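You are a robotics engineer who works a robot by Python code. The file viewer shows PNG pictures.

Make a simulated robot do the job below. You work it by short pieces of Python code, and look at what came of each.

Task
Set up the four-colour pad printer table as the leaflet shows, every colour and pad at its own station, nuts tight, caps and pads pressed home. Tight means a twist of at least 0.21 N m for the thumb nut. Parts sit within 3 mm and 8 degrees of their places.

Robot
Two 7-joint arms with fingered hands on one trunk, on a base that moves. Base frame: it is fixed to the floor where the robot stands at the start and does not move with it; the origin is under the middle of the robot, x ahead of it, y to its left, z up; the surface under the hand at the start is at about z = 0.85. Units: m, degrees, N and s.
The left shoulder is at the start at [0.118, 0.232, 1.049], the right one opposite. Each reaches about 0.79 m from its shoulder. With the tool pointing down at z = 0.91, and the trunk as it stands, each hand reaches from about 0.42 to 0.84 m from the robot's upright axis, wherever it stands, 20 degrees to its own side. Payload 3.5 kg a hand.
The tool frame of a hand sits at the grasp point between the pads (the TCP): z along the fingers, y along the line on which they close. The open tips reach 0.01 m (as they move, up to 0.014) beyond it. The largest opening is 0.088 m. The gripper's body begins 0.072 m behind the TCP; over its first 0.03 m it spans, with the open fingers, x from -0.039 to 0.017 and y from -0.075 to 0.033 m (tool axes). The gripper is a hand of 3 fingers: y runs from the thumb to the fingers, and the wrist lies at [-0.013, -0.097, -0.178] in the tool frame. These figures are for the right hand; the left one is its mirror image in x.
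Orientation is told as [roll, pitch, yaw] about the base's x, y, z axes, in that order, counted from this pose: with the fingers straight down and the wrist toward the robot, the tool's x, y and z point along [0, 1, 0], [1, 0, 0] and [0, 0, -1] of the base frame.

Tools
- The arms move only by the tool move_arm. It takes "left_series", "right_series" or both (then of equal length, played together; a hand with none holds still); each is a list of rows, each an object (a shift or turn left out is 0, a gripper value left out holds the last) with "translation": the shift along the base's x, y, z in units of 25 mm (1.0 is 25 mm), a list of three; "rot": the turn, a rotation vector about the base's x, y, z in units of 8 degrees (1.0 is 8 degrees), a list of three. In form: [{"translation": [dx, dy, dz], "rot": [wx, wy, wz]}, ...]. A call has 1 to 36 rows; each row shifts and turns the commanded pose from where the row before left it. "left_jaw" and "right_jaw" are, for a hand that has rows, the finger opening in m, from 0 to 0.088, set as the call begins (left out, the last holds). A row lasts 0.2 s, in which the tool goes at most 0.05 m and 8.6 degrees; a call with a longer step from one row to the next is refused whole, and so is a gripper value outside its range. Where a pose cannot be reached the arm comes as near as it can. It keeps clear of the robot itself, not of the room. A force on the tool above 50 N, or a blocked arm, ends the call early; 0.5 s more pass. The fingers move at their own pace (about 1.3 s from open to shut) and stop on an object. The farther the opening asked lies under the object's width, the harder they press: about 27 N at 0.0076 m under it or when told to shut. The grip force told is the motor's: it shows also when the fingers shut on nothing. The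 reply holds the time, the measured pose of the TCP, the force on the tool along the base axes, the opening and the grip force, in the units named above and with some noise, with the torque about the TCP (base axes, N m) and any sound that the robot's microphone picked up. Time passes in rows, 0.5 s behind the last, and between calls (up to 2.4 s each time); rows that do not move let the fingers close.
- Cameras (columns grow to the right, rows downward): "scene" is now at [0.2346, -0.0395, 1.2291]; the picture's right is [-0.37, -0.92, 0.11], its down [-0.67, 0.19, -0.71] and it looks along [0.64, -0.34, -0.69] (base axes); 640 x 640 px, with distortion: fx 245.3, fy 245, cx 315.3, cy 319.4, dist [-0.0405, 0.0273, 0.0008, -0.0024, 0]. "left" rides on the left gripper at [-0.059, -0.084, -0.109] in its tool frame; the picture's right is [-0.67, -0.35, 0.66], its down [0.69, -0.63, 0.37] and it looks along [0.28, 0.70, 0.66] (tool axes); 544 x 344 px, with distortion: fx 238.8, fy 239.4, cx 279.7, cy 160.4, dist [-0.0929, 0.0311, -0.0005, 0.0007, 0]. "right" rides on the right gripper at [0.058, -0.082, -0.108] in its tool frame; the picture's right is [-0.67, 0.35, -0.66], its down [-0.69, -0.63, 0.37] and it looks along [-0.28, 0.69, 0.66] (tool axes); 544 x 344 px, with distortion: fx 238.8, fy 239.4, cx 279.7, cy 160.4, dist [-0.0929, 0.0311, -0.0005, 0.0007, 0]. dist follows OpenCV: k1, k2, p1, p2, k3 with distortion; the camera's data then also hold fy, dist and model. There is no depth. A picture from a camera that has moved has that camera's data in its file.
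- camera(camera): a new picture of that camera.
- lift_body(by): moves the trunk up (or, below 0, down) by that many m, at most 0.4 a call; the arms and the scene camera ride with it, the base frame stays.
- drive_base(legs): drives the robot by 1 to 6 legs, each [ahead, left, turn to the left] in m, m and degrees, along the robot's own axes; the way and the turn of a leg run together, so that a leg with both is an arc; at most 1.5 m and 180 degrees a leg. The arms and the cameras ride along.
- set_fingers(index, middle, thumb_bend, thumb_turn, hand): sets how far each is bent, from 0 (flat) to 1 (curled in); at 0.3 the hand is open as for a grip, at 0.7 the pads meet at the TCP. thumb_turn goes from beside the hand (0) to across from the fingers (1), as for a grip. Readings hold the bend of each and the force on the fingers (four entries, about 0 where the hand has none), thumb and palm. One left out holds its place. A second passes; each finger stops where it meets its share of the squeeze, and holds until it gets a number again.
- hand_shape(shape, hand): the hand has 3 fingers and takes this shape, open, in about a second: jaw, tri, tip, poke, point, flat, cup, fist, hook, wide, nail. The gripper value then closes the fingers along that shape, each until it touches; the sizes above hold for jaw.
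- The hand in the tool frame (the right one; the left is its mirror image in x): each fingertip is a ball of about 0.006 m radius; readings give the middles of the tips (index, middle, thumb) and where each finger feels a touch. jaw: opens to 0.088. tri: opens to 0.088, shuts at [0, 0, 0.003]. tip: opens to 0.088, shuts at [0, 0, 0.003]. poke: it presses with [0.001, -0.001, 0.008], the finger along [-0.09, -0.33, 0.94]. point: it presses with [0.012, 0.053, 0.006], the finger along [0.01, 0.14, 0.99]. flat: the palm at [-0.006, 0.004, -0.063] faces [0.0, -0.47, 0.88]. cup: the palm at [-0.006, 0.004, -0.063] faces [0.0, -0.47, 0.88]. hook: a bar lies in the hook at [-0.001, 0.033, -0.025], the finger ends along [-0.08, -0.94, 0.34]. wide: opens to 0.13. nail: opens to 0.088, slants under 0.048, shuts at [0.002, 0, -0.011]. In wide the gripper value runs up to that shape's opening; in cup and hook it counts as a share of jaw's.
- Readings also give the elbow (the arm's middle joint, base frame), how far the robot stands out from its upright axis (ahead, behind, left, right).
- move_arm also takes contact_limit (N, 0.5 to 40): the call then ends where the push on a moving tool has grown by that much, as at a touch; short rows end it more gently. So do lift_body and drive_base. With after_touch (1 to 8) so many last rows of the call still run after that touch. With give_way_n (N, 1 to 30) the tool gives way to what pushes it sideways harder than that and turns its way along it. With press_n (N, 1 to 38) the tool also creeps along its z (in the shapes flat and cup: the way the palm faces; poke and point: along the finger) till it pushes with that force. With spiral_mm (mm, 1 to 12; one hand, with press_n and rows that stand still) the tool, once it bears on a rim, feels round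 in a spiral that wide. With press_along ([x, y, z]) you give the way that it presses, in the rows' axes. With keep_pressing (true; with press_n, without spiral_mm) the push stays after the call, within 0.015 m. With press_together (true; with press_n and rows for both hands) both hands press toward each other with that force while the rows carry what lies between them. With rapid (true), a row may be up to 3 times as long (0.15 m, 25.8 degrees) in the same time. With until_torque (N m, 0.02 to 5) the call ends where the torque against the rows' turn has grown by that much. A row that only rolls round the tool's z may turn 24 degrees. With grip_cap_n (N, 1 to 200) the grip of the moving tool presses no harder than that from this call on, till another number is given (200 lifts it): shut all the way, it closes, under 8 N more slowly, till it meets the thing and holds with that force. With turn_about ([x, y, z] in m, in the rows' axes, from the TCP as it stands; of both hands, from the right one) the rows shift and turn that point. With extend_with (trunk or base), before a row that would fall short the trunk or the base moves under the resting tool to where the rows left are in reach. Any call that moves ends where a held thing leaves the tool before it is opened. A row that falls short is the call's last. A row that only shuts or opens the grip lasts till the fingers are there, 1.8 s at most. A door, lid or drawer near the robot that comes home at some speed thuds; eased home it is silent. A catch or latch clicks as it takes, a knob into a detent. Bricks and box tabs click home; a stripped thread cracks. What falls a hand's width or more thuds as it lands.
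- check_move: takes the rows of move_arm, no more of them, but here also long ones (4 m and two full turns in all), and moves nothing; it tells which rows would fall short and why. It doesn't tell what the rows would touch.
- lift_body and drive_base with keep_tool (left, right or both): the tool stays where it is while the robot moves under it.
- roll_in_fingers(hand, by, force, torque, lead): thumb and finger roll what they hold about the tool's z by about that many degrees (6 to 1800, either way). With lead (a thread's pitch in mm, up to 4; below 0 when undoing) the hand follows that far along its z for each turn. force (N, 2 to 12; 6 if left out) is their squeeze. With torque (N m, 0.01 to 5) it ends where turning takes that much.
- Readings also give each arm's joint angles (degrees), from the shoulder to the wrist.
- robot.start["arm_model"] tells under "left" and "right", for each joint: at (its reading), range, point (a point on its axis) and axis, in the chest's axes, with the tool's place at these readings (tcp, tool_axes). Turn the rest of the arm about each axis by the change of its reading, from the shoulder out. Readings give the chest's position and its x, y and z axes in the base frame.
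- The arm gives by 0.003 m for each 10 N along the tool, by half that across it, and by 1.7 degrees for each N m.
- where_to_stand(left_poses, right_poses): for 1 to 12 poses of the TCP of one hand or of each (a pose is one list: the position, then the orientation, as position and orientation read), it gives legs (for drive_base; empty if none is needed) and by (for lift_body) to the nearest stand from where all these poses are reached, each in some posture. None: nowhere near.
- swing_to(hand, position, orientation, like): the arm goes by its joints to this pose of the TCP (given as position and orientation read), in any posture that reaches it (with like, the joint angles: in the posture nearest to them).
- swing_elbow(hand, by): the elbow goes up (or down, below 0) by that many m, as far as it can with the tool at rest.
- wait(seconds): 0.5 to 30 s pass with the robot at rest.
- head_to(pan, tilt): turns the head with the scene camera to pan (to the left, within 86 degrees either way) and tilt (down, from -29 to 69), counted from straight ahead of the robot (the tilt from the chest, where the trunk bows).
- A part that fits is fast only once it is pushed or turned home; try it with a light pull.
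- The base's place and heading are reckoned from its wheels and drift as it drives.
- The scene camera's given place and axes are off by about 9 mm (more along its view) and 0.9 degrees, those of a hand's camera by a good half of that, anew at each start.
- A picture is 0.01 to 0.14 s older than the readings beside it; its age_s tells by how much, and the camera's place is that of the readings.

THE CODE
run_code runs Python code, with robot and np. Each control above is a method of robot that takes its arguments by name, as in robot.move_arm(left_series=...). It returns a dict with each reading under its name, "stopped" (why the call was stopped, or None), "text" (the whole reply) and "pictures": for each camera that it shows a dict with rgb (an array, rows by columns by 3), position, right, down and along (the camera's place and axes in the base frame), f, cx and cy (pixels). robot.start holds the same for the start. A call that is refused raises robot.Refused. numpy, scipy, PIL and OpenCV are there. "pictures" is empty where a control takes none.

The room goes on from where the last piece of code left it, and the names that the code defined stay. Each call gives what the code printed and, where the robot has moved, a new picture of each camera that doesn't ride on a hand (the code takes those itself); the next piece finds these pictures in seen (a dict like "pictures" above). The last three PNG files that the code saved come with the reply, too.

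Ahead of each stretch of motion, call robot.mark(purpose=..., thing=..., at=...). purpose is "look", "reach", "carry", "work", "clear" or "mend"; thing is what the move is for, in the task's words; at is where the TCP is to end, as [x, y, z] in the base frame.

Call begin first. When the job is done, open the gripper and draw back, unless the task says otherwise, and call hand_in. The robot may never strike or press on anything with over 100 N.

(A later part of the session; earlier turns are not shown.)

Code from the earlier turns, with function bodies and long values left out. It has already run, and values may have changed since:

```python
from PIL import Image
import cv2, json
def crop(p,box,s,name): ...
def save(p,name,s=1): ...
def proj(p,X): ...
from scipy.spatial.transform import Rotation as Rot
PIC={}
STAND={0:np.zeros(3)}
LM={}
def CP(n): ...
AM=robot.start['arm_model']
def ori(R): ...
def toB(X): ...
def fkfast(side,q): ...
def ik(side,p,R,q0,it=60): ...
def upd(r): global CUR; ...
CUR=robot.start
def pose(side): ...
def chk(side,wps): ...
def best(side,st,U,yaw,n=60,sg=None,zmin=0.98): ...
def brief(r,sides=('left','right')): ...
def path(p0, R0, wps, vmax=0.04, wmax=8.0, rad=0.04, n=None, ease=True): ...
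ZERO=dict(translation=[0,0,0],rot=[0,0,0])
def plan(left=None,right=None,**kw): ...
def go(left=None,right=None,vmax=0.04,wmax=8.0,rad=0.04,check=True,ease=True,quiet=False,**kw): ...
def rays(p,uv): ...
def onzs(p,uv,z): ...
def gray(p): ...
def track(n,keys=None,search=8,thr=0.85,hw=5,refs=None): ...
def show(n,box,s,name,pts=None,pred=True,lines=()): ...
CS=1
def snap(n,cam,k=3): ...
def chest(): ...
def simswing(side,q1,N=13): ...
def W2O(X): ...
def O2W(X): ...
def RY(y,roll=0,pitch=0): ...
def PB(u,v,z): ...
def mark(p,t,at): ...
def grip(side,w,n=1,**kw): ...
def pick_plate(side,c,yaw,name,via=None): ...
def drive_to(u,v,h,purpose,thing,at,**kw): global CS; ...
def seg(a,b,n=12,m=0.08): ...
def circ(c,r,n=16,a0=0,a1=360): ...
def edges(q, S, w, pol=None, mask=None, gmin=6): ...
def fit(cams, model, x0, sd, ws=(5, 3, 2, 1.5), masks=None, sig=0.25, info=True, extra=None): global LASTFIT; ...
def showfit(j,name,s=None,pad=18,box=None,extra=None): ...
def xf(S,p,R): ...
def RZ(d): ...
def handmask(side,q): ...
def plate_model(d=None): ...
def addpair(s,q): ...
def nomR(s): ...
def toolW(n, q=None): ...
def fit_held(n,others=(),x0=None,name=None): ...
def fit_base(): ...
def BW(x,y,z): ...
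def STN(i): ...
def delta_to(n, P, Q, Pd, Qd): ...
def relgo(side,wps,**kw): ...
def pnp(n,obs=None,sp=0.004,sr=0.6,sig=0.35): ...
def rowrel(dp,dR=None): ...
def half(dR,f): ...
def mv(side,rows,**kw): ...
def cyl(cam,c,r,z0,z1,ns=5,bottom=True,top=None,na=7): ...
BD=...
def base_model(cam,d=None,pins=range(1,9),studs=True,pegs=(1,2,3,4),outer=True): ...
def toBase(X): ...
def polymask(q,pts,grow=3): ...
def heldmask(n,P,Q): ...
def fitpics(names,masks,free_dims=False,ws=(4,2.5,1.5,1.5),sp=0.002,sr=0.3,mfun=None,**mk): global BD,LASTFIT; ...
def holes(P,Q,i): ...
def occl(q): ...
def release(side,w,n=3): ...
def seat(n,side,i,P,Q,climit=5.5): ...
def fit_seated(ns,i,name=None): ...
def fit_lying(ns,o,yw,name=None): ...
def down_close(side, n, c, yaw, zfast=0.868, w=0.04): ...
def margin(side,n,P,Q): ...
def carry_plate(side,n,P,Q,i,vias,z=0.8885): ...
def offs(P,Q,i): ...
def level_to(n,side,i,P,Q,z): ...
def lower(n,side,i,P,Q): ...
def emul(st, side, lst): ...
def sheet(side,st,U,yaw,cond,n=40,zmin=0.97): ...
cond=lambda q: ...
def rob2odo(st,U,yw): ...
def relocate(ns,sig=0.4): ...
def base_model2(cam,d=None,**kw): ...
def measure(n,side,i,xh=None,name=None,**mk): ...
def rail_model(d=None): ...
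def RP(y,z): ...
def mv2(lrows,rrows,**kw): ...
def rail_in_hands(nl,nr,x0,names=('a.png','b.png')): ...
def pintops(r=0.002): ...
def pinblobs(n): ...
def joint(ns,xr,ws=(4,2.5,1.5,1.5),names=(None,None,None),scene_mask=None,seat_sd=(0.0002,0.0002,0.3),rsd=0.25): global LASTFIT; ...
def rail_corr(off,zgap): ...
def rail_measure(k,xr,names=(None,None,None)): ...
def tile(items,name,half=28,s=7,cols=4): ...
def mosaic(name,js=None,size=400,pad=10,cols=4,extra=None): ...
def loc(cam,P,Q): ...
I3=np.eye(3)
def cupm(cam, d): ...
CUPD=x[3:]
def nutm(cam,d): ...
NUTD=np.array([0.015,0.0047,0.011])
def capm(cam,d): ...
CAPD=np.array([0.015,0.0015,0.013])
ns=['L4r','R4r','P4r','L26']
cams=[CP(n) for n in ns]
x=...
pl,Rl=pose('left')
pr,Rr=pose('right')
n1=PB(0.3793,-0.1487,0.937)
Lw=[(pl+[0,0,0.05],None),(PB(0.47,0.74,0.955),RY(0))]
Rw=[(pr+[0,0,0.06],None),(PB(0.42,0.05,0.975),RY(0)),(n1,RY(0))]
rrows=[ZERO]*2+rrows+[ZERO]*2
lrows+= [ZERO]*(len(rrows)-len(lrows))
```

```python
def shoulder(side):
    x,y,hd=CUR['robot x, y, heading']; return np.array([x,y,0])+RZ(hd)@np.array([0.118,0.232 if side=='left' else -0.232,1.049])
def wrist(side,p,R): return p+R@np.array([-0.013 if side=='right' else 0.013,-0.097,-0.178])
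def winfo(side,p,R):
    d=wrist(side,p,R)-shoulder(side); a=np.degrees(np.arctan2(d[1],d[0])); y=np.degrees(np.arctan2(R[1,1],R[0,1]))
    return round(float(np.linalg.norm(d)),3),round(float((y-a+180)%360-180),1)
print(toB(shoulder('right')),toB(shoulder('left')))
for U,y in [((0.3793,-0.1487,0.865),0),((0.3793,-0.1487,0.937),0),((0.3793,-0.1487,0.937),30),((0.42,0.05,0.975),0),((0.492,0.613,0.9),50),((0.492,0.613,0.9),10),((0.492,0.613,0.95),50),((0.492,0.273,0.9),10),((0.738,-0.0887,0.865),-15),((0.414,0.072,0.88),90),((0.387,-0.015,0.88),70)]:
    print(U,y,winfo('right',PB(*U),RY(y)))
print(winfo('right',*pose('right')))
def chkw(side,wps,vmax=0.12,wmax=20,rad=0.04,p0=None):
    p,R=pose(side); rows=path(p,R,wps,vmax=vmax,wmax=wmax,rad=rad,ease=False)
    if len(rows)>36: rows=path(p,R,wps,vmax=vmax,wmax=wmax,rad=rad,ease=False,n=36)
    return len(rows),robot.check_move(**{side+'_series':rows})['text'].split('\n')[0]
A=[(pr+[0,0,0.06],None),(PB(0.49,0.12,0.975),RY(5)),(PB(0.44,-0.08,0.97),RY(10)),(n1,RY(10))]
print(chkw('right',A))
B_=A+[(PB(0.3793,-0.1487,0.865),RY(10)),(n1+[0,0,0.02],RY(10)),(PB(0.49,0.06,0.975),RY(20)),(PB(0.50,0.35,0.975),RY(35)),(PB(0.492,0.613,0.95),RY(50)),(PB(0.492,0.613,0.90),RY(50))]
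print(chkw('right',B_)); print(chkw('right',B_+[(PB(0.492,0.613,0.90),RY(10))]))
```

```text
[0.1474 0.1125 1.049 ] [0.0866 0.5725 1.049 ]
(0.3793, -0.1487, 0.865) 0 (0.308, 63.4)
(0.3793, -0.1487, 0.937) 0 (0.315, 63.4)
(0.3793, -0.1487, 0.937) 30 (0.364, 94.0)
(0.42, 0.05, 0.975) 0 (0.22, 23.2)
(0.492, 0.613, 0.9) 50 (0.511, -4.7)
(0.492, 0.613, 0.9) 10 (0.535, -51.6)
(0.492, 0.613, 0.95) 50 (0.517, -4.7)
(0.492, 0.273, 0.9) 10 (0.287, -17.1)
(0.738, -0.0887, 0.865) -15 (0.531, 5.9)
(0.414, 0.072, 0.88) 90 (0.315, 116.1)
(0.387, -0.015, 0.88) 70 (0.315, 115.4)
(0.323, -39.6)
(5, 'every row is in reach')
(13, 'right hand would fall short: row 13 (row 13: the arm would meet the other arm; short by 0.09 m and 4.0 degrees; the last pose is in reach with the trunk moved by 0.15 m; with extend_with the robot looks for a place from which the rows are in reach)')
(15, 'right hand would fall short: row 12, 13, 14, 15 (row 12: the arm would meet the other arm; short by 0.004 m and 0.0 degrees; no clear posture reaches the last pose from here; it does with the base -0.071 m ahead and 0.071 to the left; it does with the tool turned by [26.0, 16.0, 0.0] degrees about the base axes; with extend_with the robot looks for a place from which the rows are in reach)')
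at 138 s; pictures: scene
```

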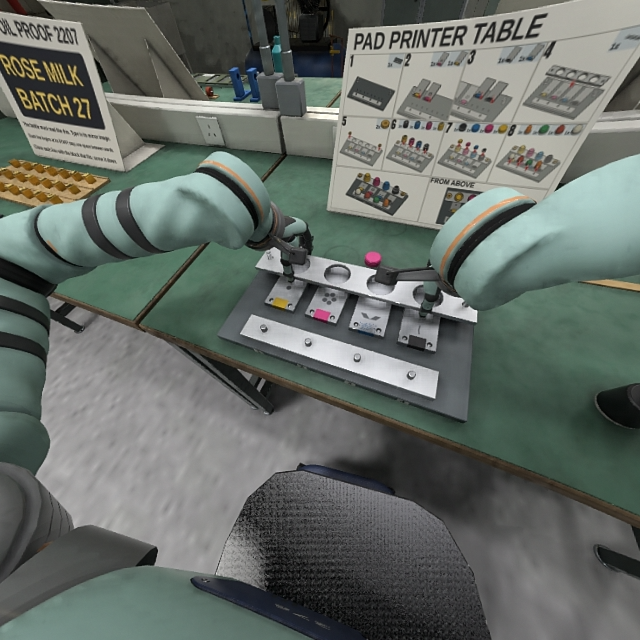

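```python
lrows=path(pl,Rl,Lw,vmax=0.03,rad=0.03); rrows=path(pr,Rr,A,vmax=0.04,rad=0.035)
lrows=[ZERO]*2+lrows; rrows=[ZERO]*2+rrows; lrows+= [ZERO]*(len(rrows)-len(lrows))
t=robot.check_move(left_series=lrows,right_series=rrows)['text']; print(t.split('\n')[0])
if 'fall short' not in t:
    mark('clear','rail',pr+[0,0,0.05])
    r=mv2(lrows[:2],rrows[:2],left_jaw=0.068,right_jaw=0.068)
    mark('reach','thumb nut',n1)
    r=mv2(lrows[2:],rrows[2:])
    r=upd(robot.hand_shape(shape='tip',hand='right')); brief(r,['right']); print(r['right_fingertips'])
    snap('R30','right'); snap('L30','left'); snap('P30','scene')
    save(PIC['R30']['p'],'a.png',2.5); save(PIC['L30']['p'],'b.png',2.5)
```

```text
every row is in reach
t 139.1 stopped: None
L pos [0.6727, 0.3139, 0.8926] B [0.5    0.5487 0.8926] ori [0.0, -0.2, -24.2] F [-0.6, -0.5, -0.8] T [0.03, -0.01, 0.01] w 0.0698 grip 0.1
   q [81.6, 69.1, -51.6, 127.2, 89.8, -99.6, 97.7] elbow [0.5639, 0.6512, 1.0333] ff [0.0, 0.0, 0.0, 0.0, 0.1, 0.1]
R pos [0.5834, 0.108, 0.891] B [0.4969 0.3243 0.891 ] ori [0.0, 0.2, -23.8] F [0.0, 0.3, 1.0] T [0.05, 0.02, 0.01] w 0.069 grip 0.1
   q [137.4, 50.4, -110.2, 125.5, 94.6, -81.6, 139.7] elbow [0.3936, -0.0933, 1.2176] ff [0.0, 0.0, 0.0, 0.0, 0.0, 0.0]
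  >> left joints allow a turn about the tool's z of: [120.0, -50.0]
  >> right joints allow a turn about the tool's z of: [70.0, -150.0]
t 144.5 stopped: None
L pos [0.7305, 0.4905, 0.9554] B [0.4854 0.7339 0.9554] ori [0.0, 0.2, -23.3] F [-0.1, 0.1, -0.1] T [0.0, -0.01, 0.01] w 0.0698 grip 0.0
   q [63.6, 100.1, -33.1, 115.8, 107.3, -75.4, 54.6] elbow [0.4508, 0.7516, 1.0989] ff [0.0, 0.0, 0.1, 0.0, 0.0, 0.0]
R pos [0.292, -0.2871, 0.9385] B [ 0.38   -0.1526  0.9385] ori [0.1, -0.2, -13.7] F [-0.1, 0.6, 0.4] T [0.03, 0.02, -0.01] w 0.069 grip 0.1
   q [-4.0, 55.3, 71.8, 122.5, 133.1, -136.7, 49.4] elbow [0.0361, -0.1984, 0.8875] ff [0.0, 0.0, 0.1, 0.0, 0.0, 0.1]
  >> left joints allow a turn about the tool's z of: [80.0, -80.0]
  >> right joints allow a turn about the tool's z of: [100.0, -50.0]
t 145.4 stopped: None
R pos [0.292, -0.2871, 0.9385] B [ 0.38   -0.1526  0.9385] ori [0.1, -0.2, -13.7] F [0.1, 1.1, 0.1] T [0.02, -0.02, -0.01] w 0.0852 grip 0.0
   q [-4.0, 55.3, 71.8, 122.5, 133.2, -136.7, 49.4] elbow [0.0361, -0.1984, 0.8875] ff [0.0, 0.0, 0.1, 0.0, 0.0, 0.0]
[[-0.0003, 0.0474, 0.0033], [-0.0069, -0.003, -0.0342], [0.0, -0.0498, 0.0008]]
at 145 s; pictures: scene, a.png, b.png
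```

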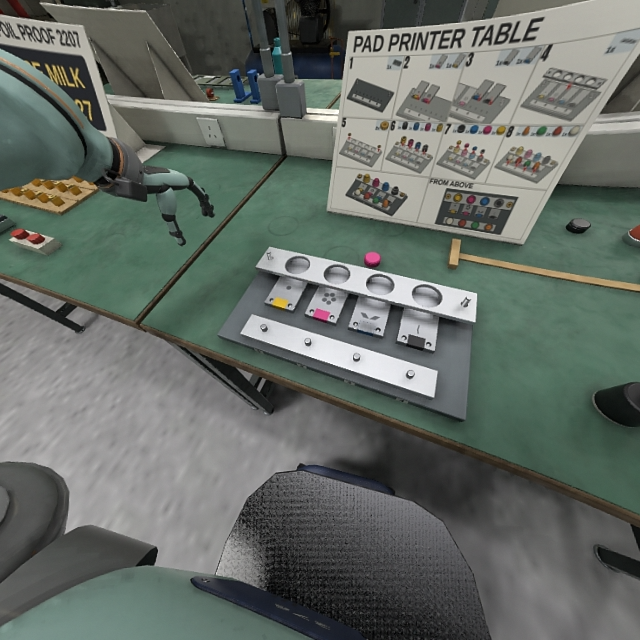

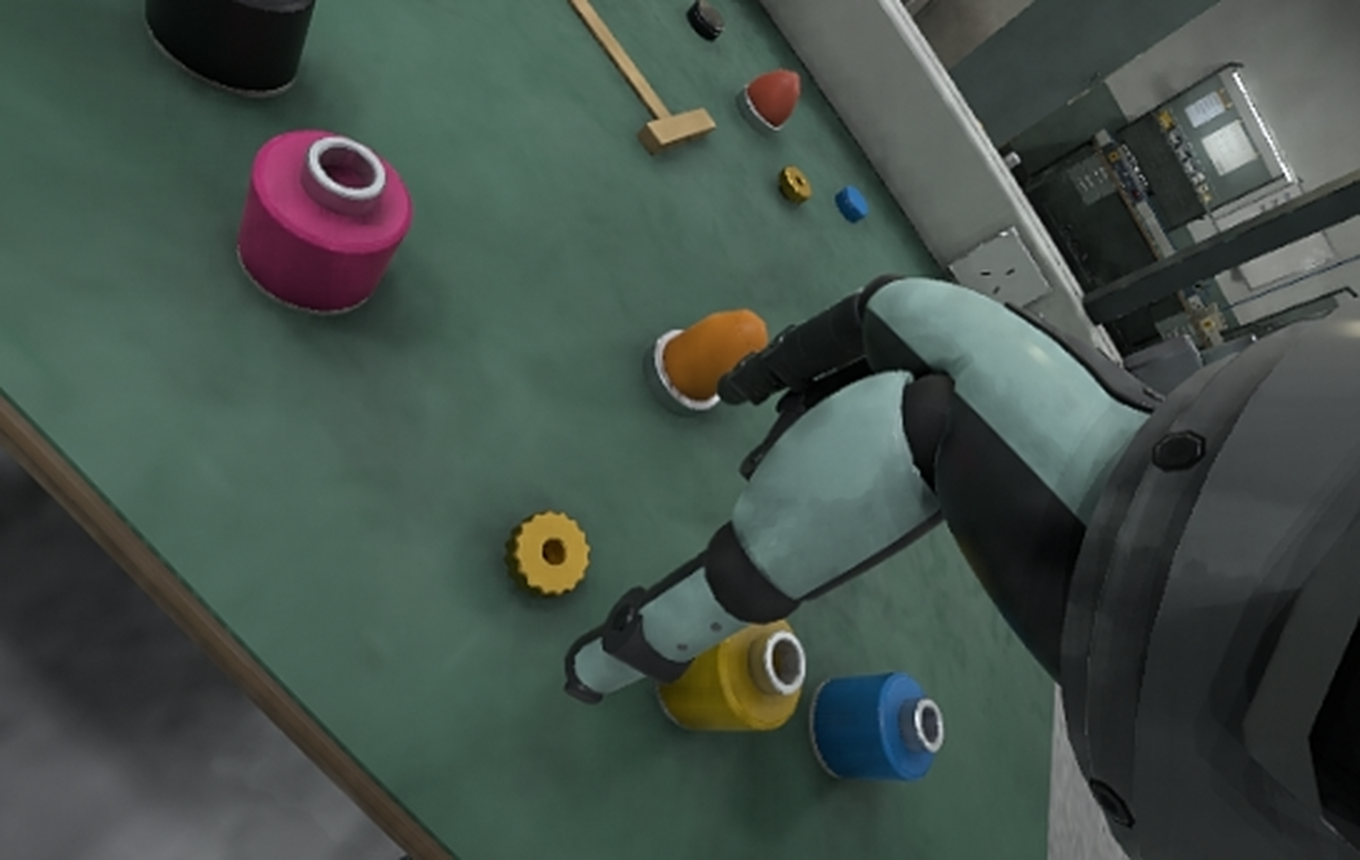

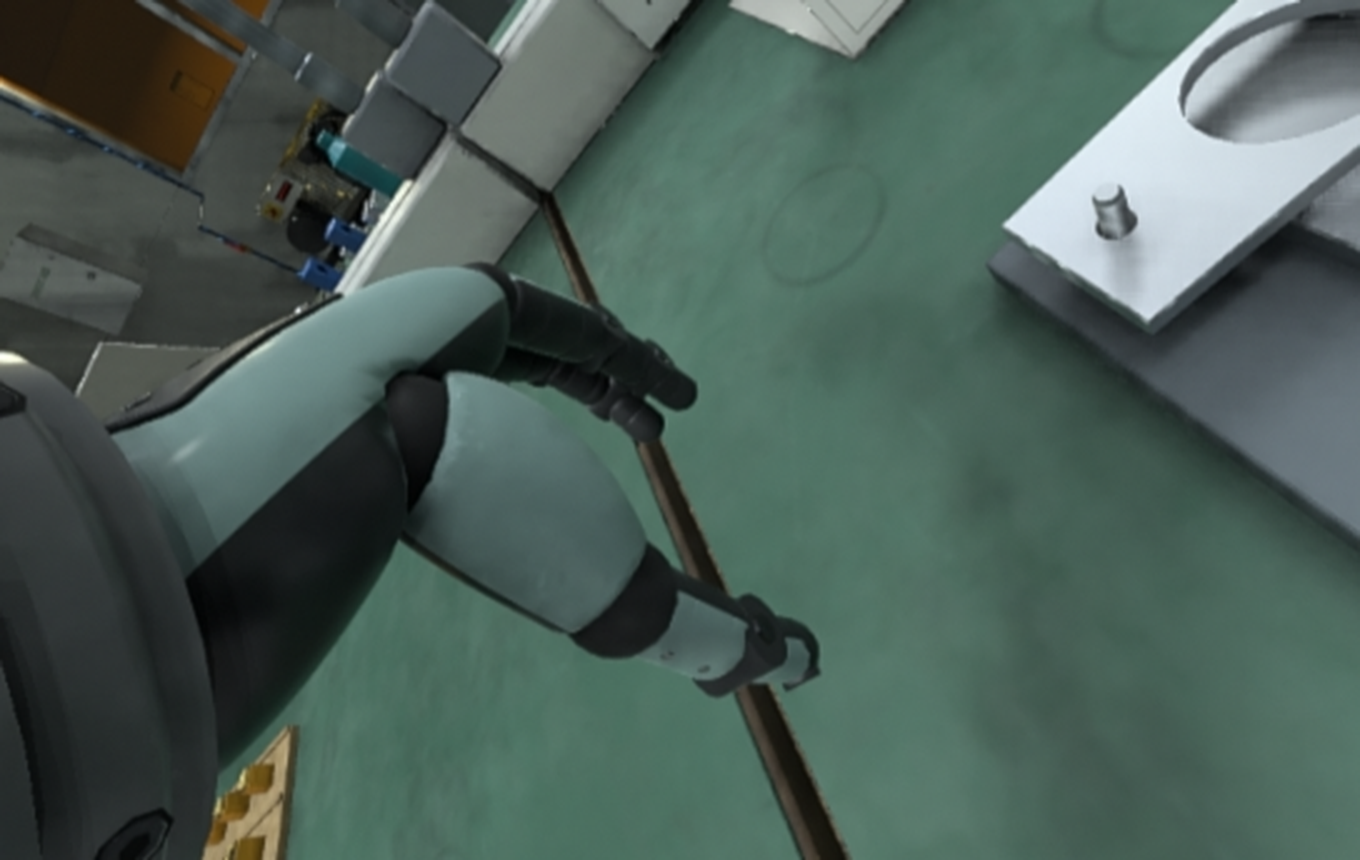

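```python
def manifold(side,p,R,q0,steps=40):
    C,c=chest(); pc=C.T@(p-c); Rc=C.T@R; lim=np.array(AM[side]['range'])
    q,pts=ik(side,pc,Rc,q0)
    if q is None: return []
    out=[(q,C@pts[3]+c)]
    for sg in (1,-1):
        qq=q.copy(); prev=None; L=[]
        for i in range(steps):
            t,Rt,pts,axs=fkfast(side,qq); J=np.vstack([np.cross(axs,t-pts).T,0.3*axs.T]); nv=np.linalg.svd(J)[2][-1]
            if prev is None: nv=nv*np.sign(nv[0])*sg
            elif nv@prev<0: nv=-nv
            prev=nv; qn=qq+nv*12
            if (qn<lim[:,0]+2).any() or (qn>lim[:,1]-2).any(): break
            qq,pts=ik(side,pc,Rc,qn)
            if qq is None: break
            L.append((qq,C@pts[3]+c))
        out=out+L if sg==1 else L[::-1]+out
    return out
def showman(side,p,R,q0,k=3):
    M=manifold(side,p,R,q0)
    for q,e in M[::k]: print('   ',q.round(0),toB(e).round(3))
    return M
q0=CUR['right_joint angles']
print('now'); M=showman('right',*pose('right'),q0)
print('grasp'); M=showman('right',PB(0.3793,-0.1487,0.865),RY(10),q0)
print('left stud'); M=showman('right',PB(0.492,0.613,0.91),RY(50),[130,50,-100,60,90,-90,130])
cams=[CP('R30')]
x=fit(cams,lambda x:[xf(nutm(loc(c['position'],x[:3],I3),x[3:]),x[:3],I3) for c in cams],np.r_[LM['nut1'],0.0141,0.0047,0.010],[.003,.003,.0001,.002,.001,.004],ws=(4,2,1.5,1.5))
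print(toB(x[:3]),x[3:].round(4)); mosaic('b.png',size=700,pad=14)
p,R=toolW('R30'); print('tool',toB(p),'nut in tool',(x[:3]-p)@R)
```

```text
now
    [-61.  66.  82. 122. 123. -71.  16.] [ 0.002 -0.178  1.072]
    [-37.  63.  76. 122. 123. -95.  27.] [ 0.028 -0.186  0.988]
    [ -16.   58.   73.  122.  127. -120.   40.] [ 0.077 -0.179  0.919]
    [   0.   54.   72.  123.  138. -145.   55.] [ 0.129 -0.162  0.876]
grasp
    [-57.  64.  67. 124. 110. -61.  11.] [-0.003 -0.178  1.047]
    [-34.  56.  64. 124. 111. -86.  20.] [ 0.012 -0.172  0.952]
    [ -15.   47.   64.  125.  115. -113.   29.] [ 0.057 -0.149  0.87 ]
    [   1.   40.   67.  125.  124. -140.   41.] [ 0.115 -0.12   0.819]
left stud
    [  85.  -20.  -15.   70.   47. -116.   51.] [0.342 0.314 0.924]
    [  92.   -5.  -36.   70.   67. -107.   62.] [0.393 0.274 0.959]
    [104.   7. -57.  71.  82. -90.  68.] [0.423 0.246 1.024]
    [119.  13. -80.  71.  94. -71.  69.] [0.422 0.239 1.099]
    [ 134.   13. -101.   71.  108.  -51.   65.] [0.395 0.253 1.163]
    [ 146.    8. -119.   71.  128.  -35.   53.] [0.355 0.278 1.202]
    [ 153.    3. -132.   71.  153.  -26.   35.] [0.321 0.302 1.217]
  fit n=60/60 med 0.32 px, inl 0.90 sd [0.0001 0.0001 0.0001 0.0001 0.0001 0.0005]
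[ 0.3801 -0.149   0.8649] [0.014  0.0047 0.0098]
tool [ 0.3807 -0.147   0.9379] nut in tool [-0.0022 -0.0013  0.073 ]
at 145 s; pictures: b.png
```

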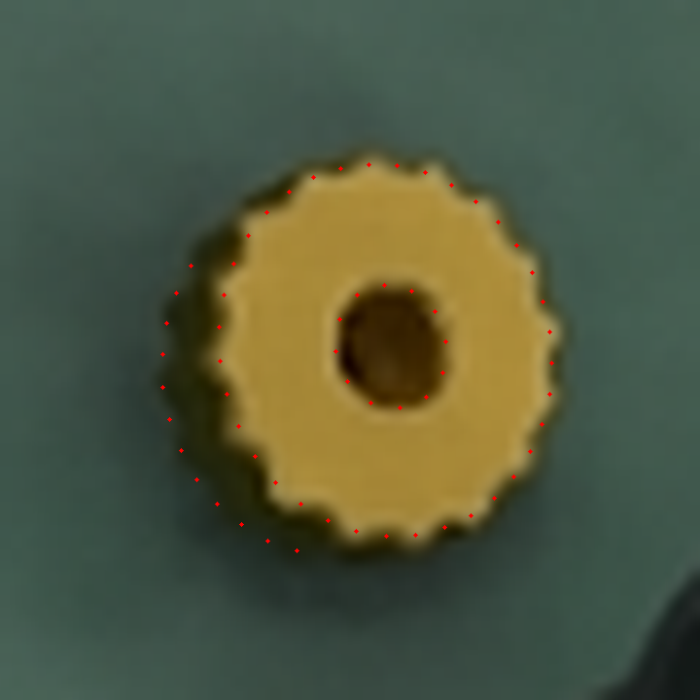

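```python
def simq(side,q0,p0,R0,rows,k=0.0,sub=4,W=None,mode='mid'):
    C,c=chest(); lim=np.array(AM[side]['range']); mid=lim.mean(1); hr=(lim[:,1]-lim[:,0])/2; q=np.array(q0,float); p=np.array(p0,float); R=R0.copy(); out=[]
    for r_ in rows:
        for _ in range(sub):
            p=p+np.array(r_['translation'])*0.025/sub; R=Rot.from_rotvec(np.radians(np.array(r_['rot'])*8/sub)).as_matrix()@R
            pc=C.T@(p-c); Rc=C.T@R
            for it in range(4):
                t,Rt,pts,axs=fkfast(side,q); e=np.r_[pc-t,0.3*Rot.from_matrix(Rc@Rt.T).as_rotvec()]
                J=np.vstack([np.cross(axs,t-pts).T,0.3*axs.T]); Jp=J.T@np.linalg.inv(J@J.T+1e-5*np.eye(6)); dq=np.degrees(Jp@e)
                if it==0 and k:
                    g={'mid':-(q-mid)/hr*100,'at':-(q-np.array(AM[side]['at'])),'lim':-((q-mid)/hr)**5*100}[mode]; dq+=(np.eye(7)-Jp@J)@g*k
                q=np.clip(q+dq,lim[:,0]+1,lim[:,1]-1)
        t,Rt,pts,axs=fkfast(side,q); out.append((q.copy(),C@pts[3]+c,C@t+c))
    return out
qs=[137.4,50.4,-110.2,125.5,94.6,-81.6,139.7]
for mode,k in [('mid',0),('mid',0.01),('mid',0.05),('at',0.01),('at',0.05),('lim',0.02),('lim',0.1)]:
    o=simq('right',qs,pr,Rr,rrows,k=k,mode=mode); print(mode,k,o[-1][0].round(0),toB(o[-1][1]).round(3))
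print(CUR['right_joint angles'])
```

```text
mid 0 [124. 146. -99. 125. 124. -78.  13.] [ 0.052 -0.173  1.071]
mid 0.01 [108. 146. -95. 125. 128. -64.   4.] [ 0.043 -0.163  1.112]
mid 0.05 [ 89. 146. -89. 125. 138. -50.  -9.] [ 0.047 -0.148  1.161]
at 0.01 [117. 146. -97. 125. 126. -71.   9.] [ 0.046 -0.169  1.09 ]
at 0.05 [ 91. 146. -89. 125. 137. -51.  -7.] [ 0.046 -0.149  1.157]
lim 0.02 [116. 146. -97. 125. 126. -71.   9.] [ 0.046 -0.169  1.091]
lim 0.1 [107. 146. -94. 125. 129. -63.   4.] [ 0.042 -0.163  1.114]
[-4.0, 55.3, 71.8, 122.5, 133.2, -136.7, 49.4]
at 145 s; pictures: none, as the robot has not moved
```

```python
def tomove(n,X,want,side='right'):
    # odometry shift that brings world point X to the tool coordinates want
    p,R=toolW(n); return RZ(-np.degrees(STAND[CS][2]))@((X-p)-R@np.array(want))
NUT1=x[:3].copy()
d=tomove('R30',NUT1,[0,-0.0007,-0.001]); print(d)
p,R=pose('right'); mark('reach','thumb nut',p+d)
rows=path(p,R,[(p+d*[1,1,0.5],None),(p+d,None)],vmax=0.02,rad=0.02)+[ZERO]
r=mv('right',rows,right_jaw=0.046); print(r['right_fingertips'])
snap('R31','right'); save(PIC['R31']['p'],'a.png',2.5)
cams=[CP('R31')]
x=fit(cams,lambda x:[xf(nutm(loc(c['position'],x[:3],I3),x[3:]),x[:3],I3) for c in cams],np.r_[NUT1,0.0141,0.0047,0.010],[.003,.003,.0001,.0001,.0001,.004],ws=(4,2,1.5,1.5))
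print(toB(x[:3]),x[3:].round(4)); mosaic('b.png',size=700,pad=24)
p,R=toolW('R31'); print('tool',toB(p),'nut in tool',(x[:3]-p)@R)
```

```text
[-0.0006 -0.0018 -0.074 ]
t 147.0 stopped: None
R pos [0.2915, -0.2887, 0.8635] B [ 0.3802 -0.1542  0.8635] ori [0.1, -0.2, -13.7] F [-0.2, -0.2, 0.4] T [0.0, 0.05, -0.01] w 0.0441 grip 0.1
   q [-0.1, 41.3, 66.7, 124.8, 121.0, -135.6, 38.5] elbow [0.0482, -0.1545, 0.8231] ff [0.0, 0.0, 0.0, 0.0, 0.0, 0.0]
  >> right joints allow a turn about the tool's z of: [100.0, -70.0]
[[-0.0008, 0.0285, 0.0032], [-0.008, -0.0027, -0.0383], [-0.0007, -0.0291, 0.0023]]
  fit n=57/60 med 0.31 px, inl 0.74 sd [0.0001 0.0001 0.0001 0.0001 0.0001 0.0002]
[ 0.3793 -0.1495  0.8648] [0.0141 0.0044 0.009 ]
tool [ 0.3809 -0.1497  0.8631] nut in tool [ 0.0005 -0.0015 -0.0017]
at 147 s; pictures: scene, a.png, b.png
```

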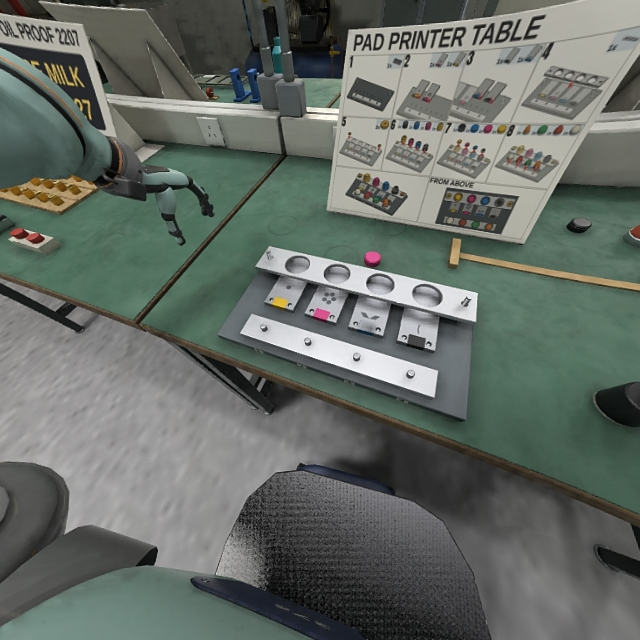

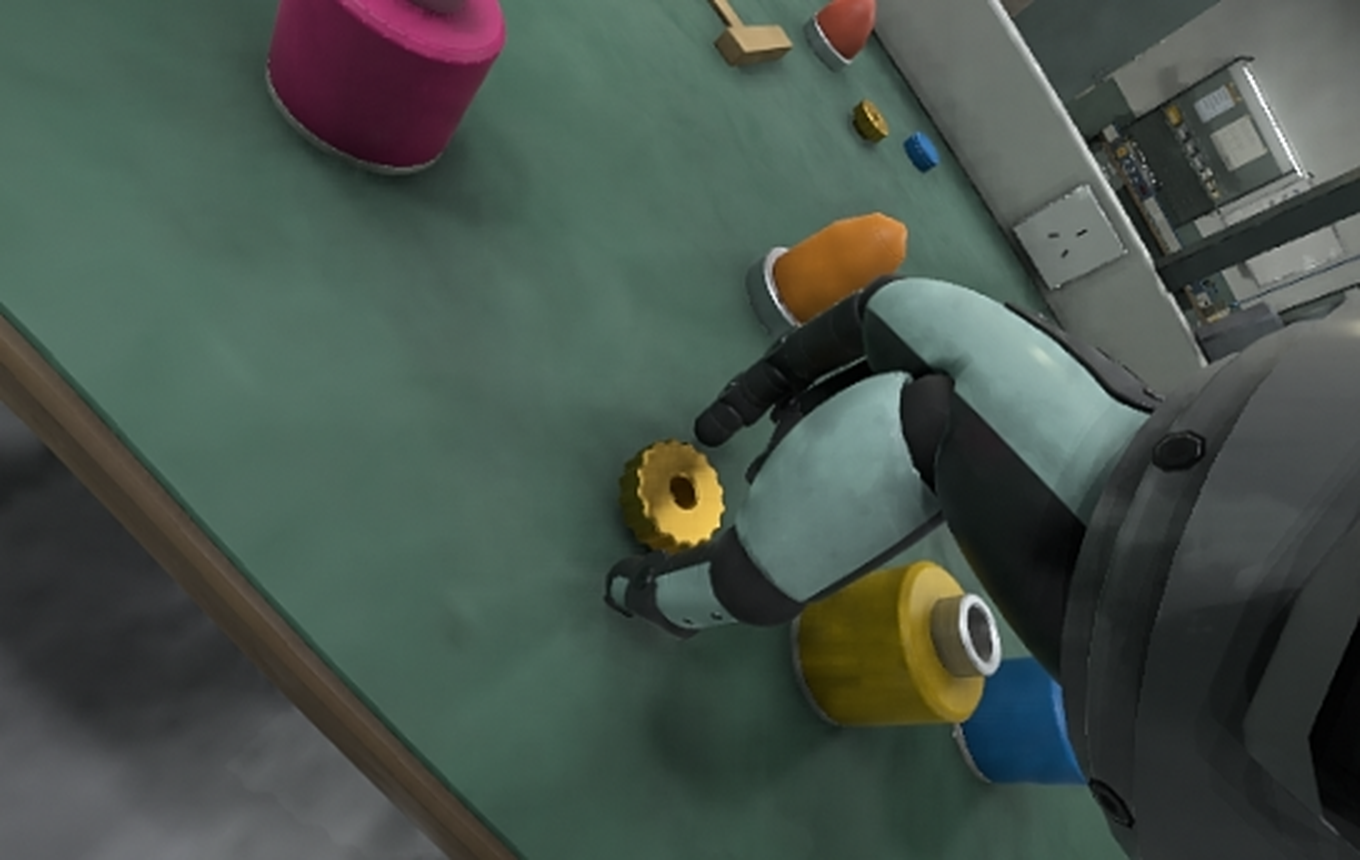

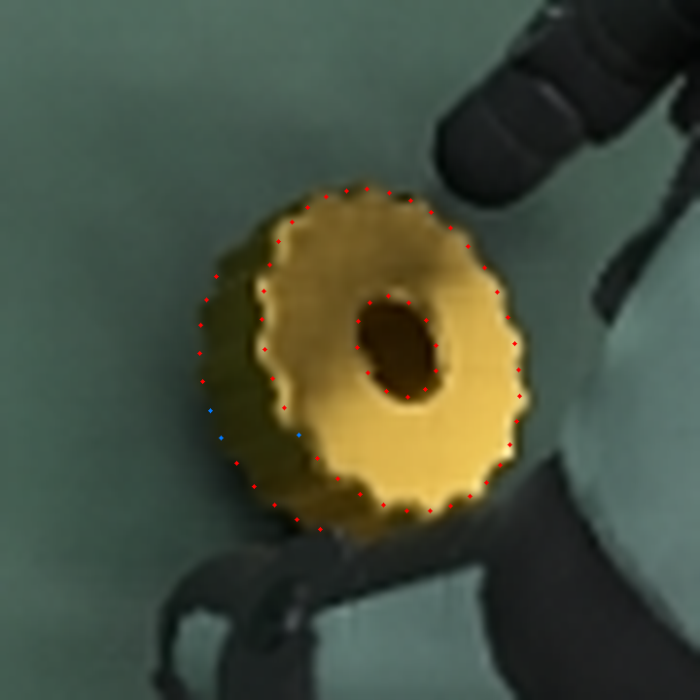

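```python
NUT1=x[:3].copy()
d=tomove('R31',NUT1,[-0.0004,-0.0007,-0.0017]); print(d)
r=mv('right',[rowrel(d)]+[ZERO]*4,right_jaw=0.015,grip_cap_n=12); print(r['right_fingertips'],r['right_touch'])
snap('R32','right'); save(PIC['R32']['p'],'a.png',2.5)
def nutfit(n,X0,tilt=False,mask=None,name='b.png',sdz=0.0001,ws=(4,2,1.5,1.5)):
    c=CP(n); TR=lambda x:(x[:3],Rot.from_euler('xy',x[3:5],degrees=True).as_matrix())
    x=fit([c],lambda x:xf(nutm(loc(c['position'],*TR(x)),[0.0141,0.0046,0.0095]),*TR(x)),np.r_[X0,0,0],[.003,.003,sdz]+[5 if tilt else 0.01]*2,ws=ws,masks=None if mask is None else [mask])
    if name: mosaic(name,size=700,pad=24)
    p,R=toolW(n); print('nut',toB(x[:3]).round(4),'tilt',x[3:].round(1),'tool',toB(p).round(4),'nut in tool',(x[:3]-p)@R); return x
x=nutfit('R32',NUT1,True)
```

```text
[-0.0006  0.001   0.    ]
t 148.4 stopped: None
R pos [0.2903, -0.2877, 0.8625] B [ 0.3787 -0.1538  0.8625] ori [0.1, -0.2, -13.7] F [0.2, -0.4, -0.1] T [0.04, 0.02, -0.01] w 0.0272 grip 11.4
   q [-0.3, 41.1, 66.8, 125.0, 121.1, -135.6, 38.5] elbow [0.0483, -0.1542, 0.8224] ff [9.9, 0.0, 0.0, 0.0, 9.9, 0.0]
  >> right joints allow a turn about the tool's z of: [100.0, -70.0]
[[0.0005, 0.018, 0.0029], [-0.0088, -0.0026, -0.0447], [-0.0007, -0.0186, 0.002]] [[-0.0005, 0.0156, 0.003], None, [-0.0004, -0.0149, 0.002]]
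  fit n=45/60 med 0.34 px, inl 0.80 sd [0.0001 0.0001 0.0001 0.6939 0.7879]
nut [ 0.3791 -0.1484  0.8649] tilt [-2.5  2. ] tool [ 0.3804 -0.1484  0.8617] nut in tool [ 0.0003 -0.0013 -0.0032]
at 148 s; pictures: scene, a.png, b.png
```

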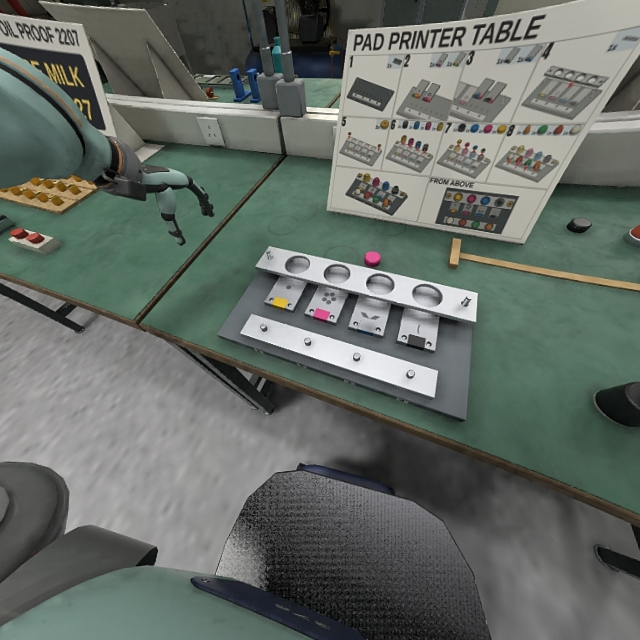

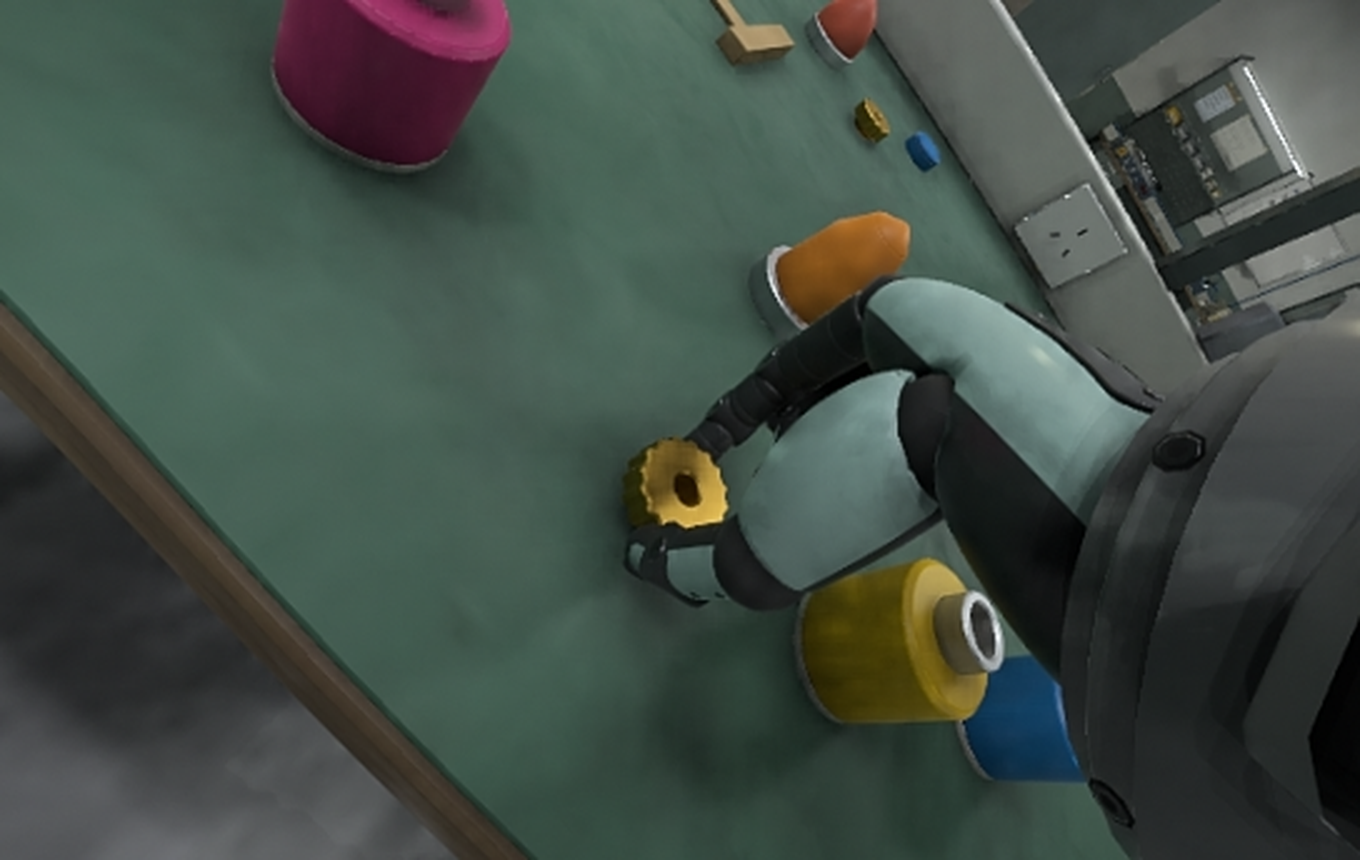

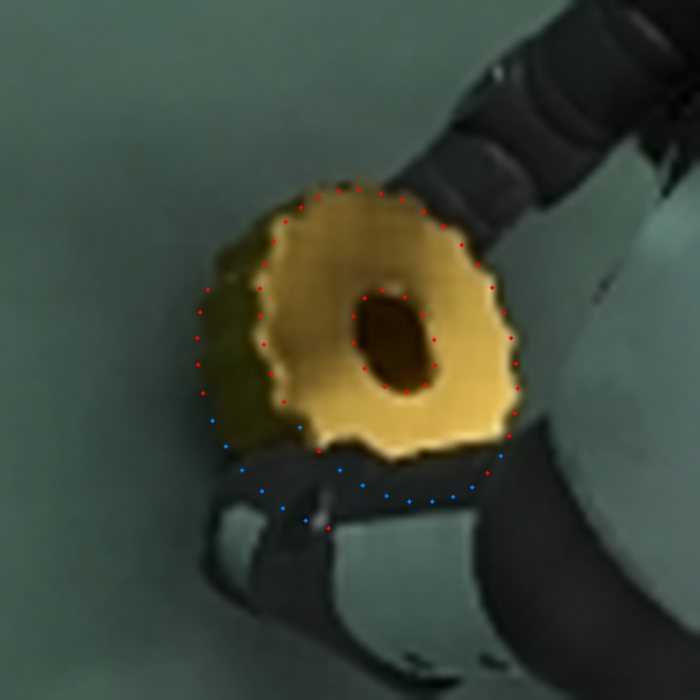

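```python
q0=CUR['right_joint angles']; p,R=pose('right')
W=[(p+[0,0,0.10],None),(PB(0.45,-0.06,0.985),RY(20)),(PB(0.50,0.11,0.985),RY(30)),(PB(0.492,0.273,0.975),RY(45)),(PB(0.492,0.273,0.932),RY(45))]
rows=path(p,R,W,vmax=0.04,rad=0.04); print(len(rows),robot.check_move(right_series=rows)['text'].split('\n')[0])
o=simq('right',q0,p,R,rows,k=0.02,mode='lim')
for q,e,t in o[::2]+o[-1:]: print(q.round(0),toB(e).round(3),toB(t).round(3))
print('stud, present branch'); M=showman('right',*W[-1],o[-1][0],k=2)
print('stud, other'); M=showman('right',*W[-1],[137,50,-110,125,95,-82,140],k=2)
```

```text
17 every row is in reach
[  -3.   44.   68.  125.  123. -133.   39.] [ 0.101 -0.136  0.839] [ 0.379 -0.154  0.878]
[ -10.   58.   73.  122.  131. -128.   45.] [ 0.096 -0.177  0.907] [ 0.381 -0.151  0.945]
[  -8.   70.   66.  122.  131. -120.   47.] [ 0.132 -0.194  0.954] [ 0.422 -0.101  0.976]
[  -1.   80.   54.  123.  127. -109.   48.] [ 0.173 -0.198  0.992] [ 0.459 -0.037  0.985]
[  6.  91.  39. 125. 122. -94.  50.] [ 0.206 -0.193  1.043] [0.481 0.035 0.985]
[ 11. 115.  22. 125. 120. -64.  44.] [ 0.223 -0.158  1.155] [0.5   0.108 0.984]
[ -2. 134.  31. 124. 123. -44.  39.] [ 0.246 -0.095  1.227] [0.5   0.183 0.98 ]
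[-13. 146.  42. 120. 124. -36.  38.] [ 0.279 -0.038  1.25 ] [0.497 0.257 0.974]
[-23. 146.  46. 122. 108. -33.  48.] [ 0.303 -0.037  1.232] [0.499 0.264 0.934]
[-23. 146.  46. 122. 108. -33.  48.] [ 0.303 -0.037  1.232] [0.499 0.264 0.934]
stud, present branch
stud, other
    [  62.   32.   -8.  128.  120. -155.   89.] [0.396 0.033 0.872]
    [  64.   41.  -13.  128.  112. -137.   81.] [ 0.4   -0.003  0.9  ]
    [  67.   52.  -21.  128.  107. -119.   75.] [ 0.399 -0.04   0.942]
    [  74.   62.  -32.  129.  104. -103.   71.] [ 0.394 -0.069  0.993]
    [ 83.  71. -46. 129. 102. -88.  68.] [ 0.386 -0.085  1.045]
    [ 96.  77. -61. 130. 100. -76.  66.] [ 0.376 -0.09   1.09 ]
    [109.  79. -78. 130.  98. -66.  64.] [ 0.366 -0.088  1.128]
    [123.  80. -95. 130.  96. -57.  63.] [ 0.357 -0.081  1.163]
    [ 137.   78. -112.  130.   95.  -48.   62.] [ 0.346 -0.068  1.198]
    [ 150.   74. -128.  129.   93.  -37.   61.] [ 0.334 -0.048  1.234]
    [ 161.   66. -143.  129.   92.  -25.   60.] [ 0.318 -0.015  1.273]
at 148 s; pictures: scene
```

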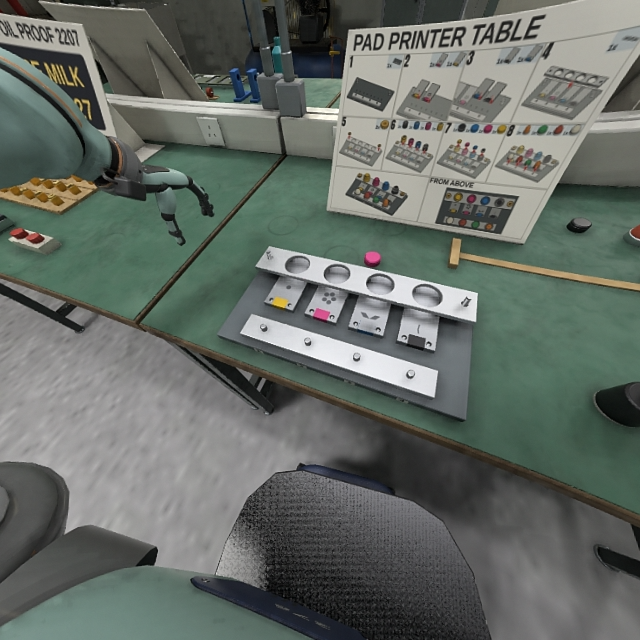

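```python
def simswing2(side,q0,q1,N=11):
    C,c=chest(); q0=np.array(q0,float)
    for f in np.linspace(0,1,N):
        p,R,pts,_=fkfast(side,q0+(np.array(q1)-q0)*f); P=C@p+c
        print(round(f,2),'tcp',toB(P).round(3),'tilt %.0f'%np.degrees(np.arccos(-(C@R[:,2])[2])),'wrist',toB(C@pts[5]+c).round(3),'elb',toB(C@pts[3]+c).round(2))
C_,c_=chest()
pa=p+[0,0,0.10]; qa=simq('right',q0,p,R,path(p,R,[(pa,None)]))[-1][0]; print(qa.round(0))
for U,y in [((0.492,0.273,0.97),45),((0.492,0.273,0.97),20)]:
    M=manifold('right',PB(*U),RY(y),[96,77,-61,130,100,-76,66]); qb=min(M,key=lambda m:abs(m[1][2]-1.11))[0]; print(qb.round(0)); simswing2('right',qa,qb)
o=simq('left',[81.6,69.1,-51.6,127.2,89.8,-99.6,97.7],pl,Rl,lrows); print(o[-1][0].round(0),CUR['left_joint angles'])
```

```text
[  -9.   60.   75.  121.  135. -133.   49.]
[101.  77. -60. 127. 108. -80.  65.]
code88:5: RuntimeWarning: invalid value encountered in arccos
  print(round(f,2),'tcp',toB(P).round(3),'tilt %.0f'%np.degrees(np.arccos(-(C@R[:,2])[2])),'wrist',toB(C@pts[5]+c).round(3),'elb',toB(C@pts[3]+c).round(2))
0.0 tcp [ 0.379 -0.154  0.963] tilt nan wrist [ 0.284 -0.182  1.14 ] elb [ 0.11 -0.18  0.92]
0.1 tcp [ 0.427 -0.095  0.955] tilt 5 wrist [ 0.335 -0.15   1.127] elb [ 0.15 -0.18  0.91]
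0.2 tcp [ 0.464 -0.033  0.955] tilt 9 wrist [ 0.378 -0.108  1.123] elb [ 0.2  -0.17  0.91]
0.3 tcp [0.488 0.03  0.961] tilt 11 wrist [ 0.411 -0.06   1.126] elb [ 0.24 -0.16  0.92]
0.4 tcp [0.501 0.089 0.968] tilt 12 wrist [ 0.433 -0.009  1.132] elb [ 0.28 -0.15  0.93]
0.5 tcp [0.506 0.142 0.974] tilt 11 wrist [0.446 0.04  1.139] elb [ 0.31 -0.14  0.95]
0.6 tcp [0.505 0.187 0.978] tilt 9 wrist [0.45  0.085 1.145] elb [ 0.34 -0.12  0.98]
0.7 tcp [0.501 0.221 0.979] tilt 7 wrist [0.449 0.124 1.149] elb [ 0.36 -0.11  1.01]
0.8 tcp [0.498 0.246 0.977] tilt 5 wrist [0.445 0.155 1.15 ] elb [ 0.37 -0.1   1.04]
0.9 tcp [0.496 0.261 0.973] tilt 2 wrist [0.44  0.177 1.149] elb [ 0.38 -0.09  1.08]
1.0 tcp [0.497 0.266 0.97 ] tilt nan wrist [0.436 0.19  1.148] elb [ 0.37 -0.09  1.11]
[ 104.   71.  -60.  131.  106. -102.  105.]
0.0 tcp [ 0.379 -0.154  0.963] tilt nan wrist [ 0.284 -0.182  1.14 ] elb [ 0.11 -0.18  0.92]
0.1 tcp [ 0.425 -0.098  0.951] tilt 6 wrist [ 0.334 -0.15   1.125] elb [ 0.15 -0.18  0.9 ]
0.2 tcp [ 0.461 -0.038  0.949] tilt 10 wrist [ 0.377 -0.107  1.12 ] elb [ 0.2  -0.17  0.9 ]
0.3 tcp [0.487 0.024 0.953] tilt 13 wrist [ 0.41  -0.057  1.122] elb [ 0.25 -0.16  0.91]
0.4 tcp [0.501 0.083 0.96 ] tilt 13 wrist [ 0.431 -0.004  1.129] elb [ 0.29 -0.14  0.92]
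0.5 tcp [0.507 0.137 0.967] tilt 13 wrist [0.441 0.049 1.137] elb [ 0.32 -0.13  0.94]
0.6 tcp [0.506 0.183 0.972] tilt 12 wrist [0.442 0.099 1.145] elb [ 0.35 -0.11  0.97]
0.7 tcp [0.502 0.219 0.974] tilt 9 wrist [0.437 0.142 1.15 ] elb [ 0.37 -0.1   1.  ]
0.8 tcp [0.498 0.246 0.974] tilt 6 wrist [0.428 0.178 1.152] elb [ 0.39 -0.08  1.04]
0.9 tcp [0.496 0.261 0.972] tilt 3 wrist [0.418 0.205 1.151] elb [ 0.39 -0.07  1.07]
1.0 tcp [0.497 0.266 0.97 ] tilt nan wrist [0.41  0.223 1.148] elb [ 0.39 -0.06  1.11]
[ 65. 102. -36. 117. 108. -73.  54.] [63.6, 100.3, -33.0, 115.8, 107.4, -75.4, 54.5]
at 148 s; pictures: none, as the robot has not moved
```

```python
SR=BW(BD[10],-0.17,BD[14]); SL=BW(BD[10],0.17,BD[14]); print(toB(SR),toB(SL))
tgt=W2O(SR+[0,0,0.045]); mark('carry','thumb nut',tgt)
p,R=pose('right')
r=mv('right',path(p,R,[(p+[0,0,0.115],None)],vmax=0.03))
if r['right_width']>0.02 and not r['stopped']:
    r=upd(robot.swing_to(hand='right',position=[float(v) for v in tgt],orientation=[float(v) for v in ori(RY(45))],like=[101,77,-60,127,108,-80,65])); brief(r,['right'])
    snap('R33','right'); snap('P33','scene'); save(PIC['R33']['p'],'a.png',2.5); crop(PIC['P33']['p'],(320,200,560,400),5,'b.png')
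```

```text
[0.4921 0.2733 0.9064] [0.492  0.6133 0.9064]
t 150.1 stopped: None
R pos [0.2901, -0.2888, 0.9795] B [ 0.3789 -0.1549  0.9795] ori [0.2, -0.2, -13.7] F [0.1, 1.2, -0.5] T [-0.06, -0.04, 0.01] w 0.0266 grip 11.9
   q [-10.0, 63.4, 76.2, 119.0, 136.7, -132.0, 49.7] elbow [0.0233, -0.2112, 0.9357] ff [9.9, 0.0, 0.0, 0.0, 9.9, 0.1]
  >> right joints allow a turn about the tool's z of: [90.0, -40.0]
t 153.3 stopped: None
R pos [0.562, 0.0556, 0.9508] B [0.4973 0.2677 0.9508] ori [-0.2, 0.0, 21.6] F [0.8, -0.6, -0.4] T [-0.02, -0.03, 0.0] w 0.0269 grip 11.9
   q [97.8, 76.7, -59.2, 128.5, 104.2, -79.1, 65.4] elbow [0.3082, -0.2219, 1.0989] ff [9.7, 0.0, 0.0, 0.0, 9.8, 0.0]
at 153 s; pictures: scene, a.png, b.png
```

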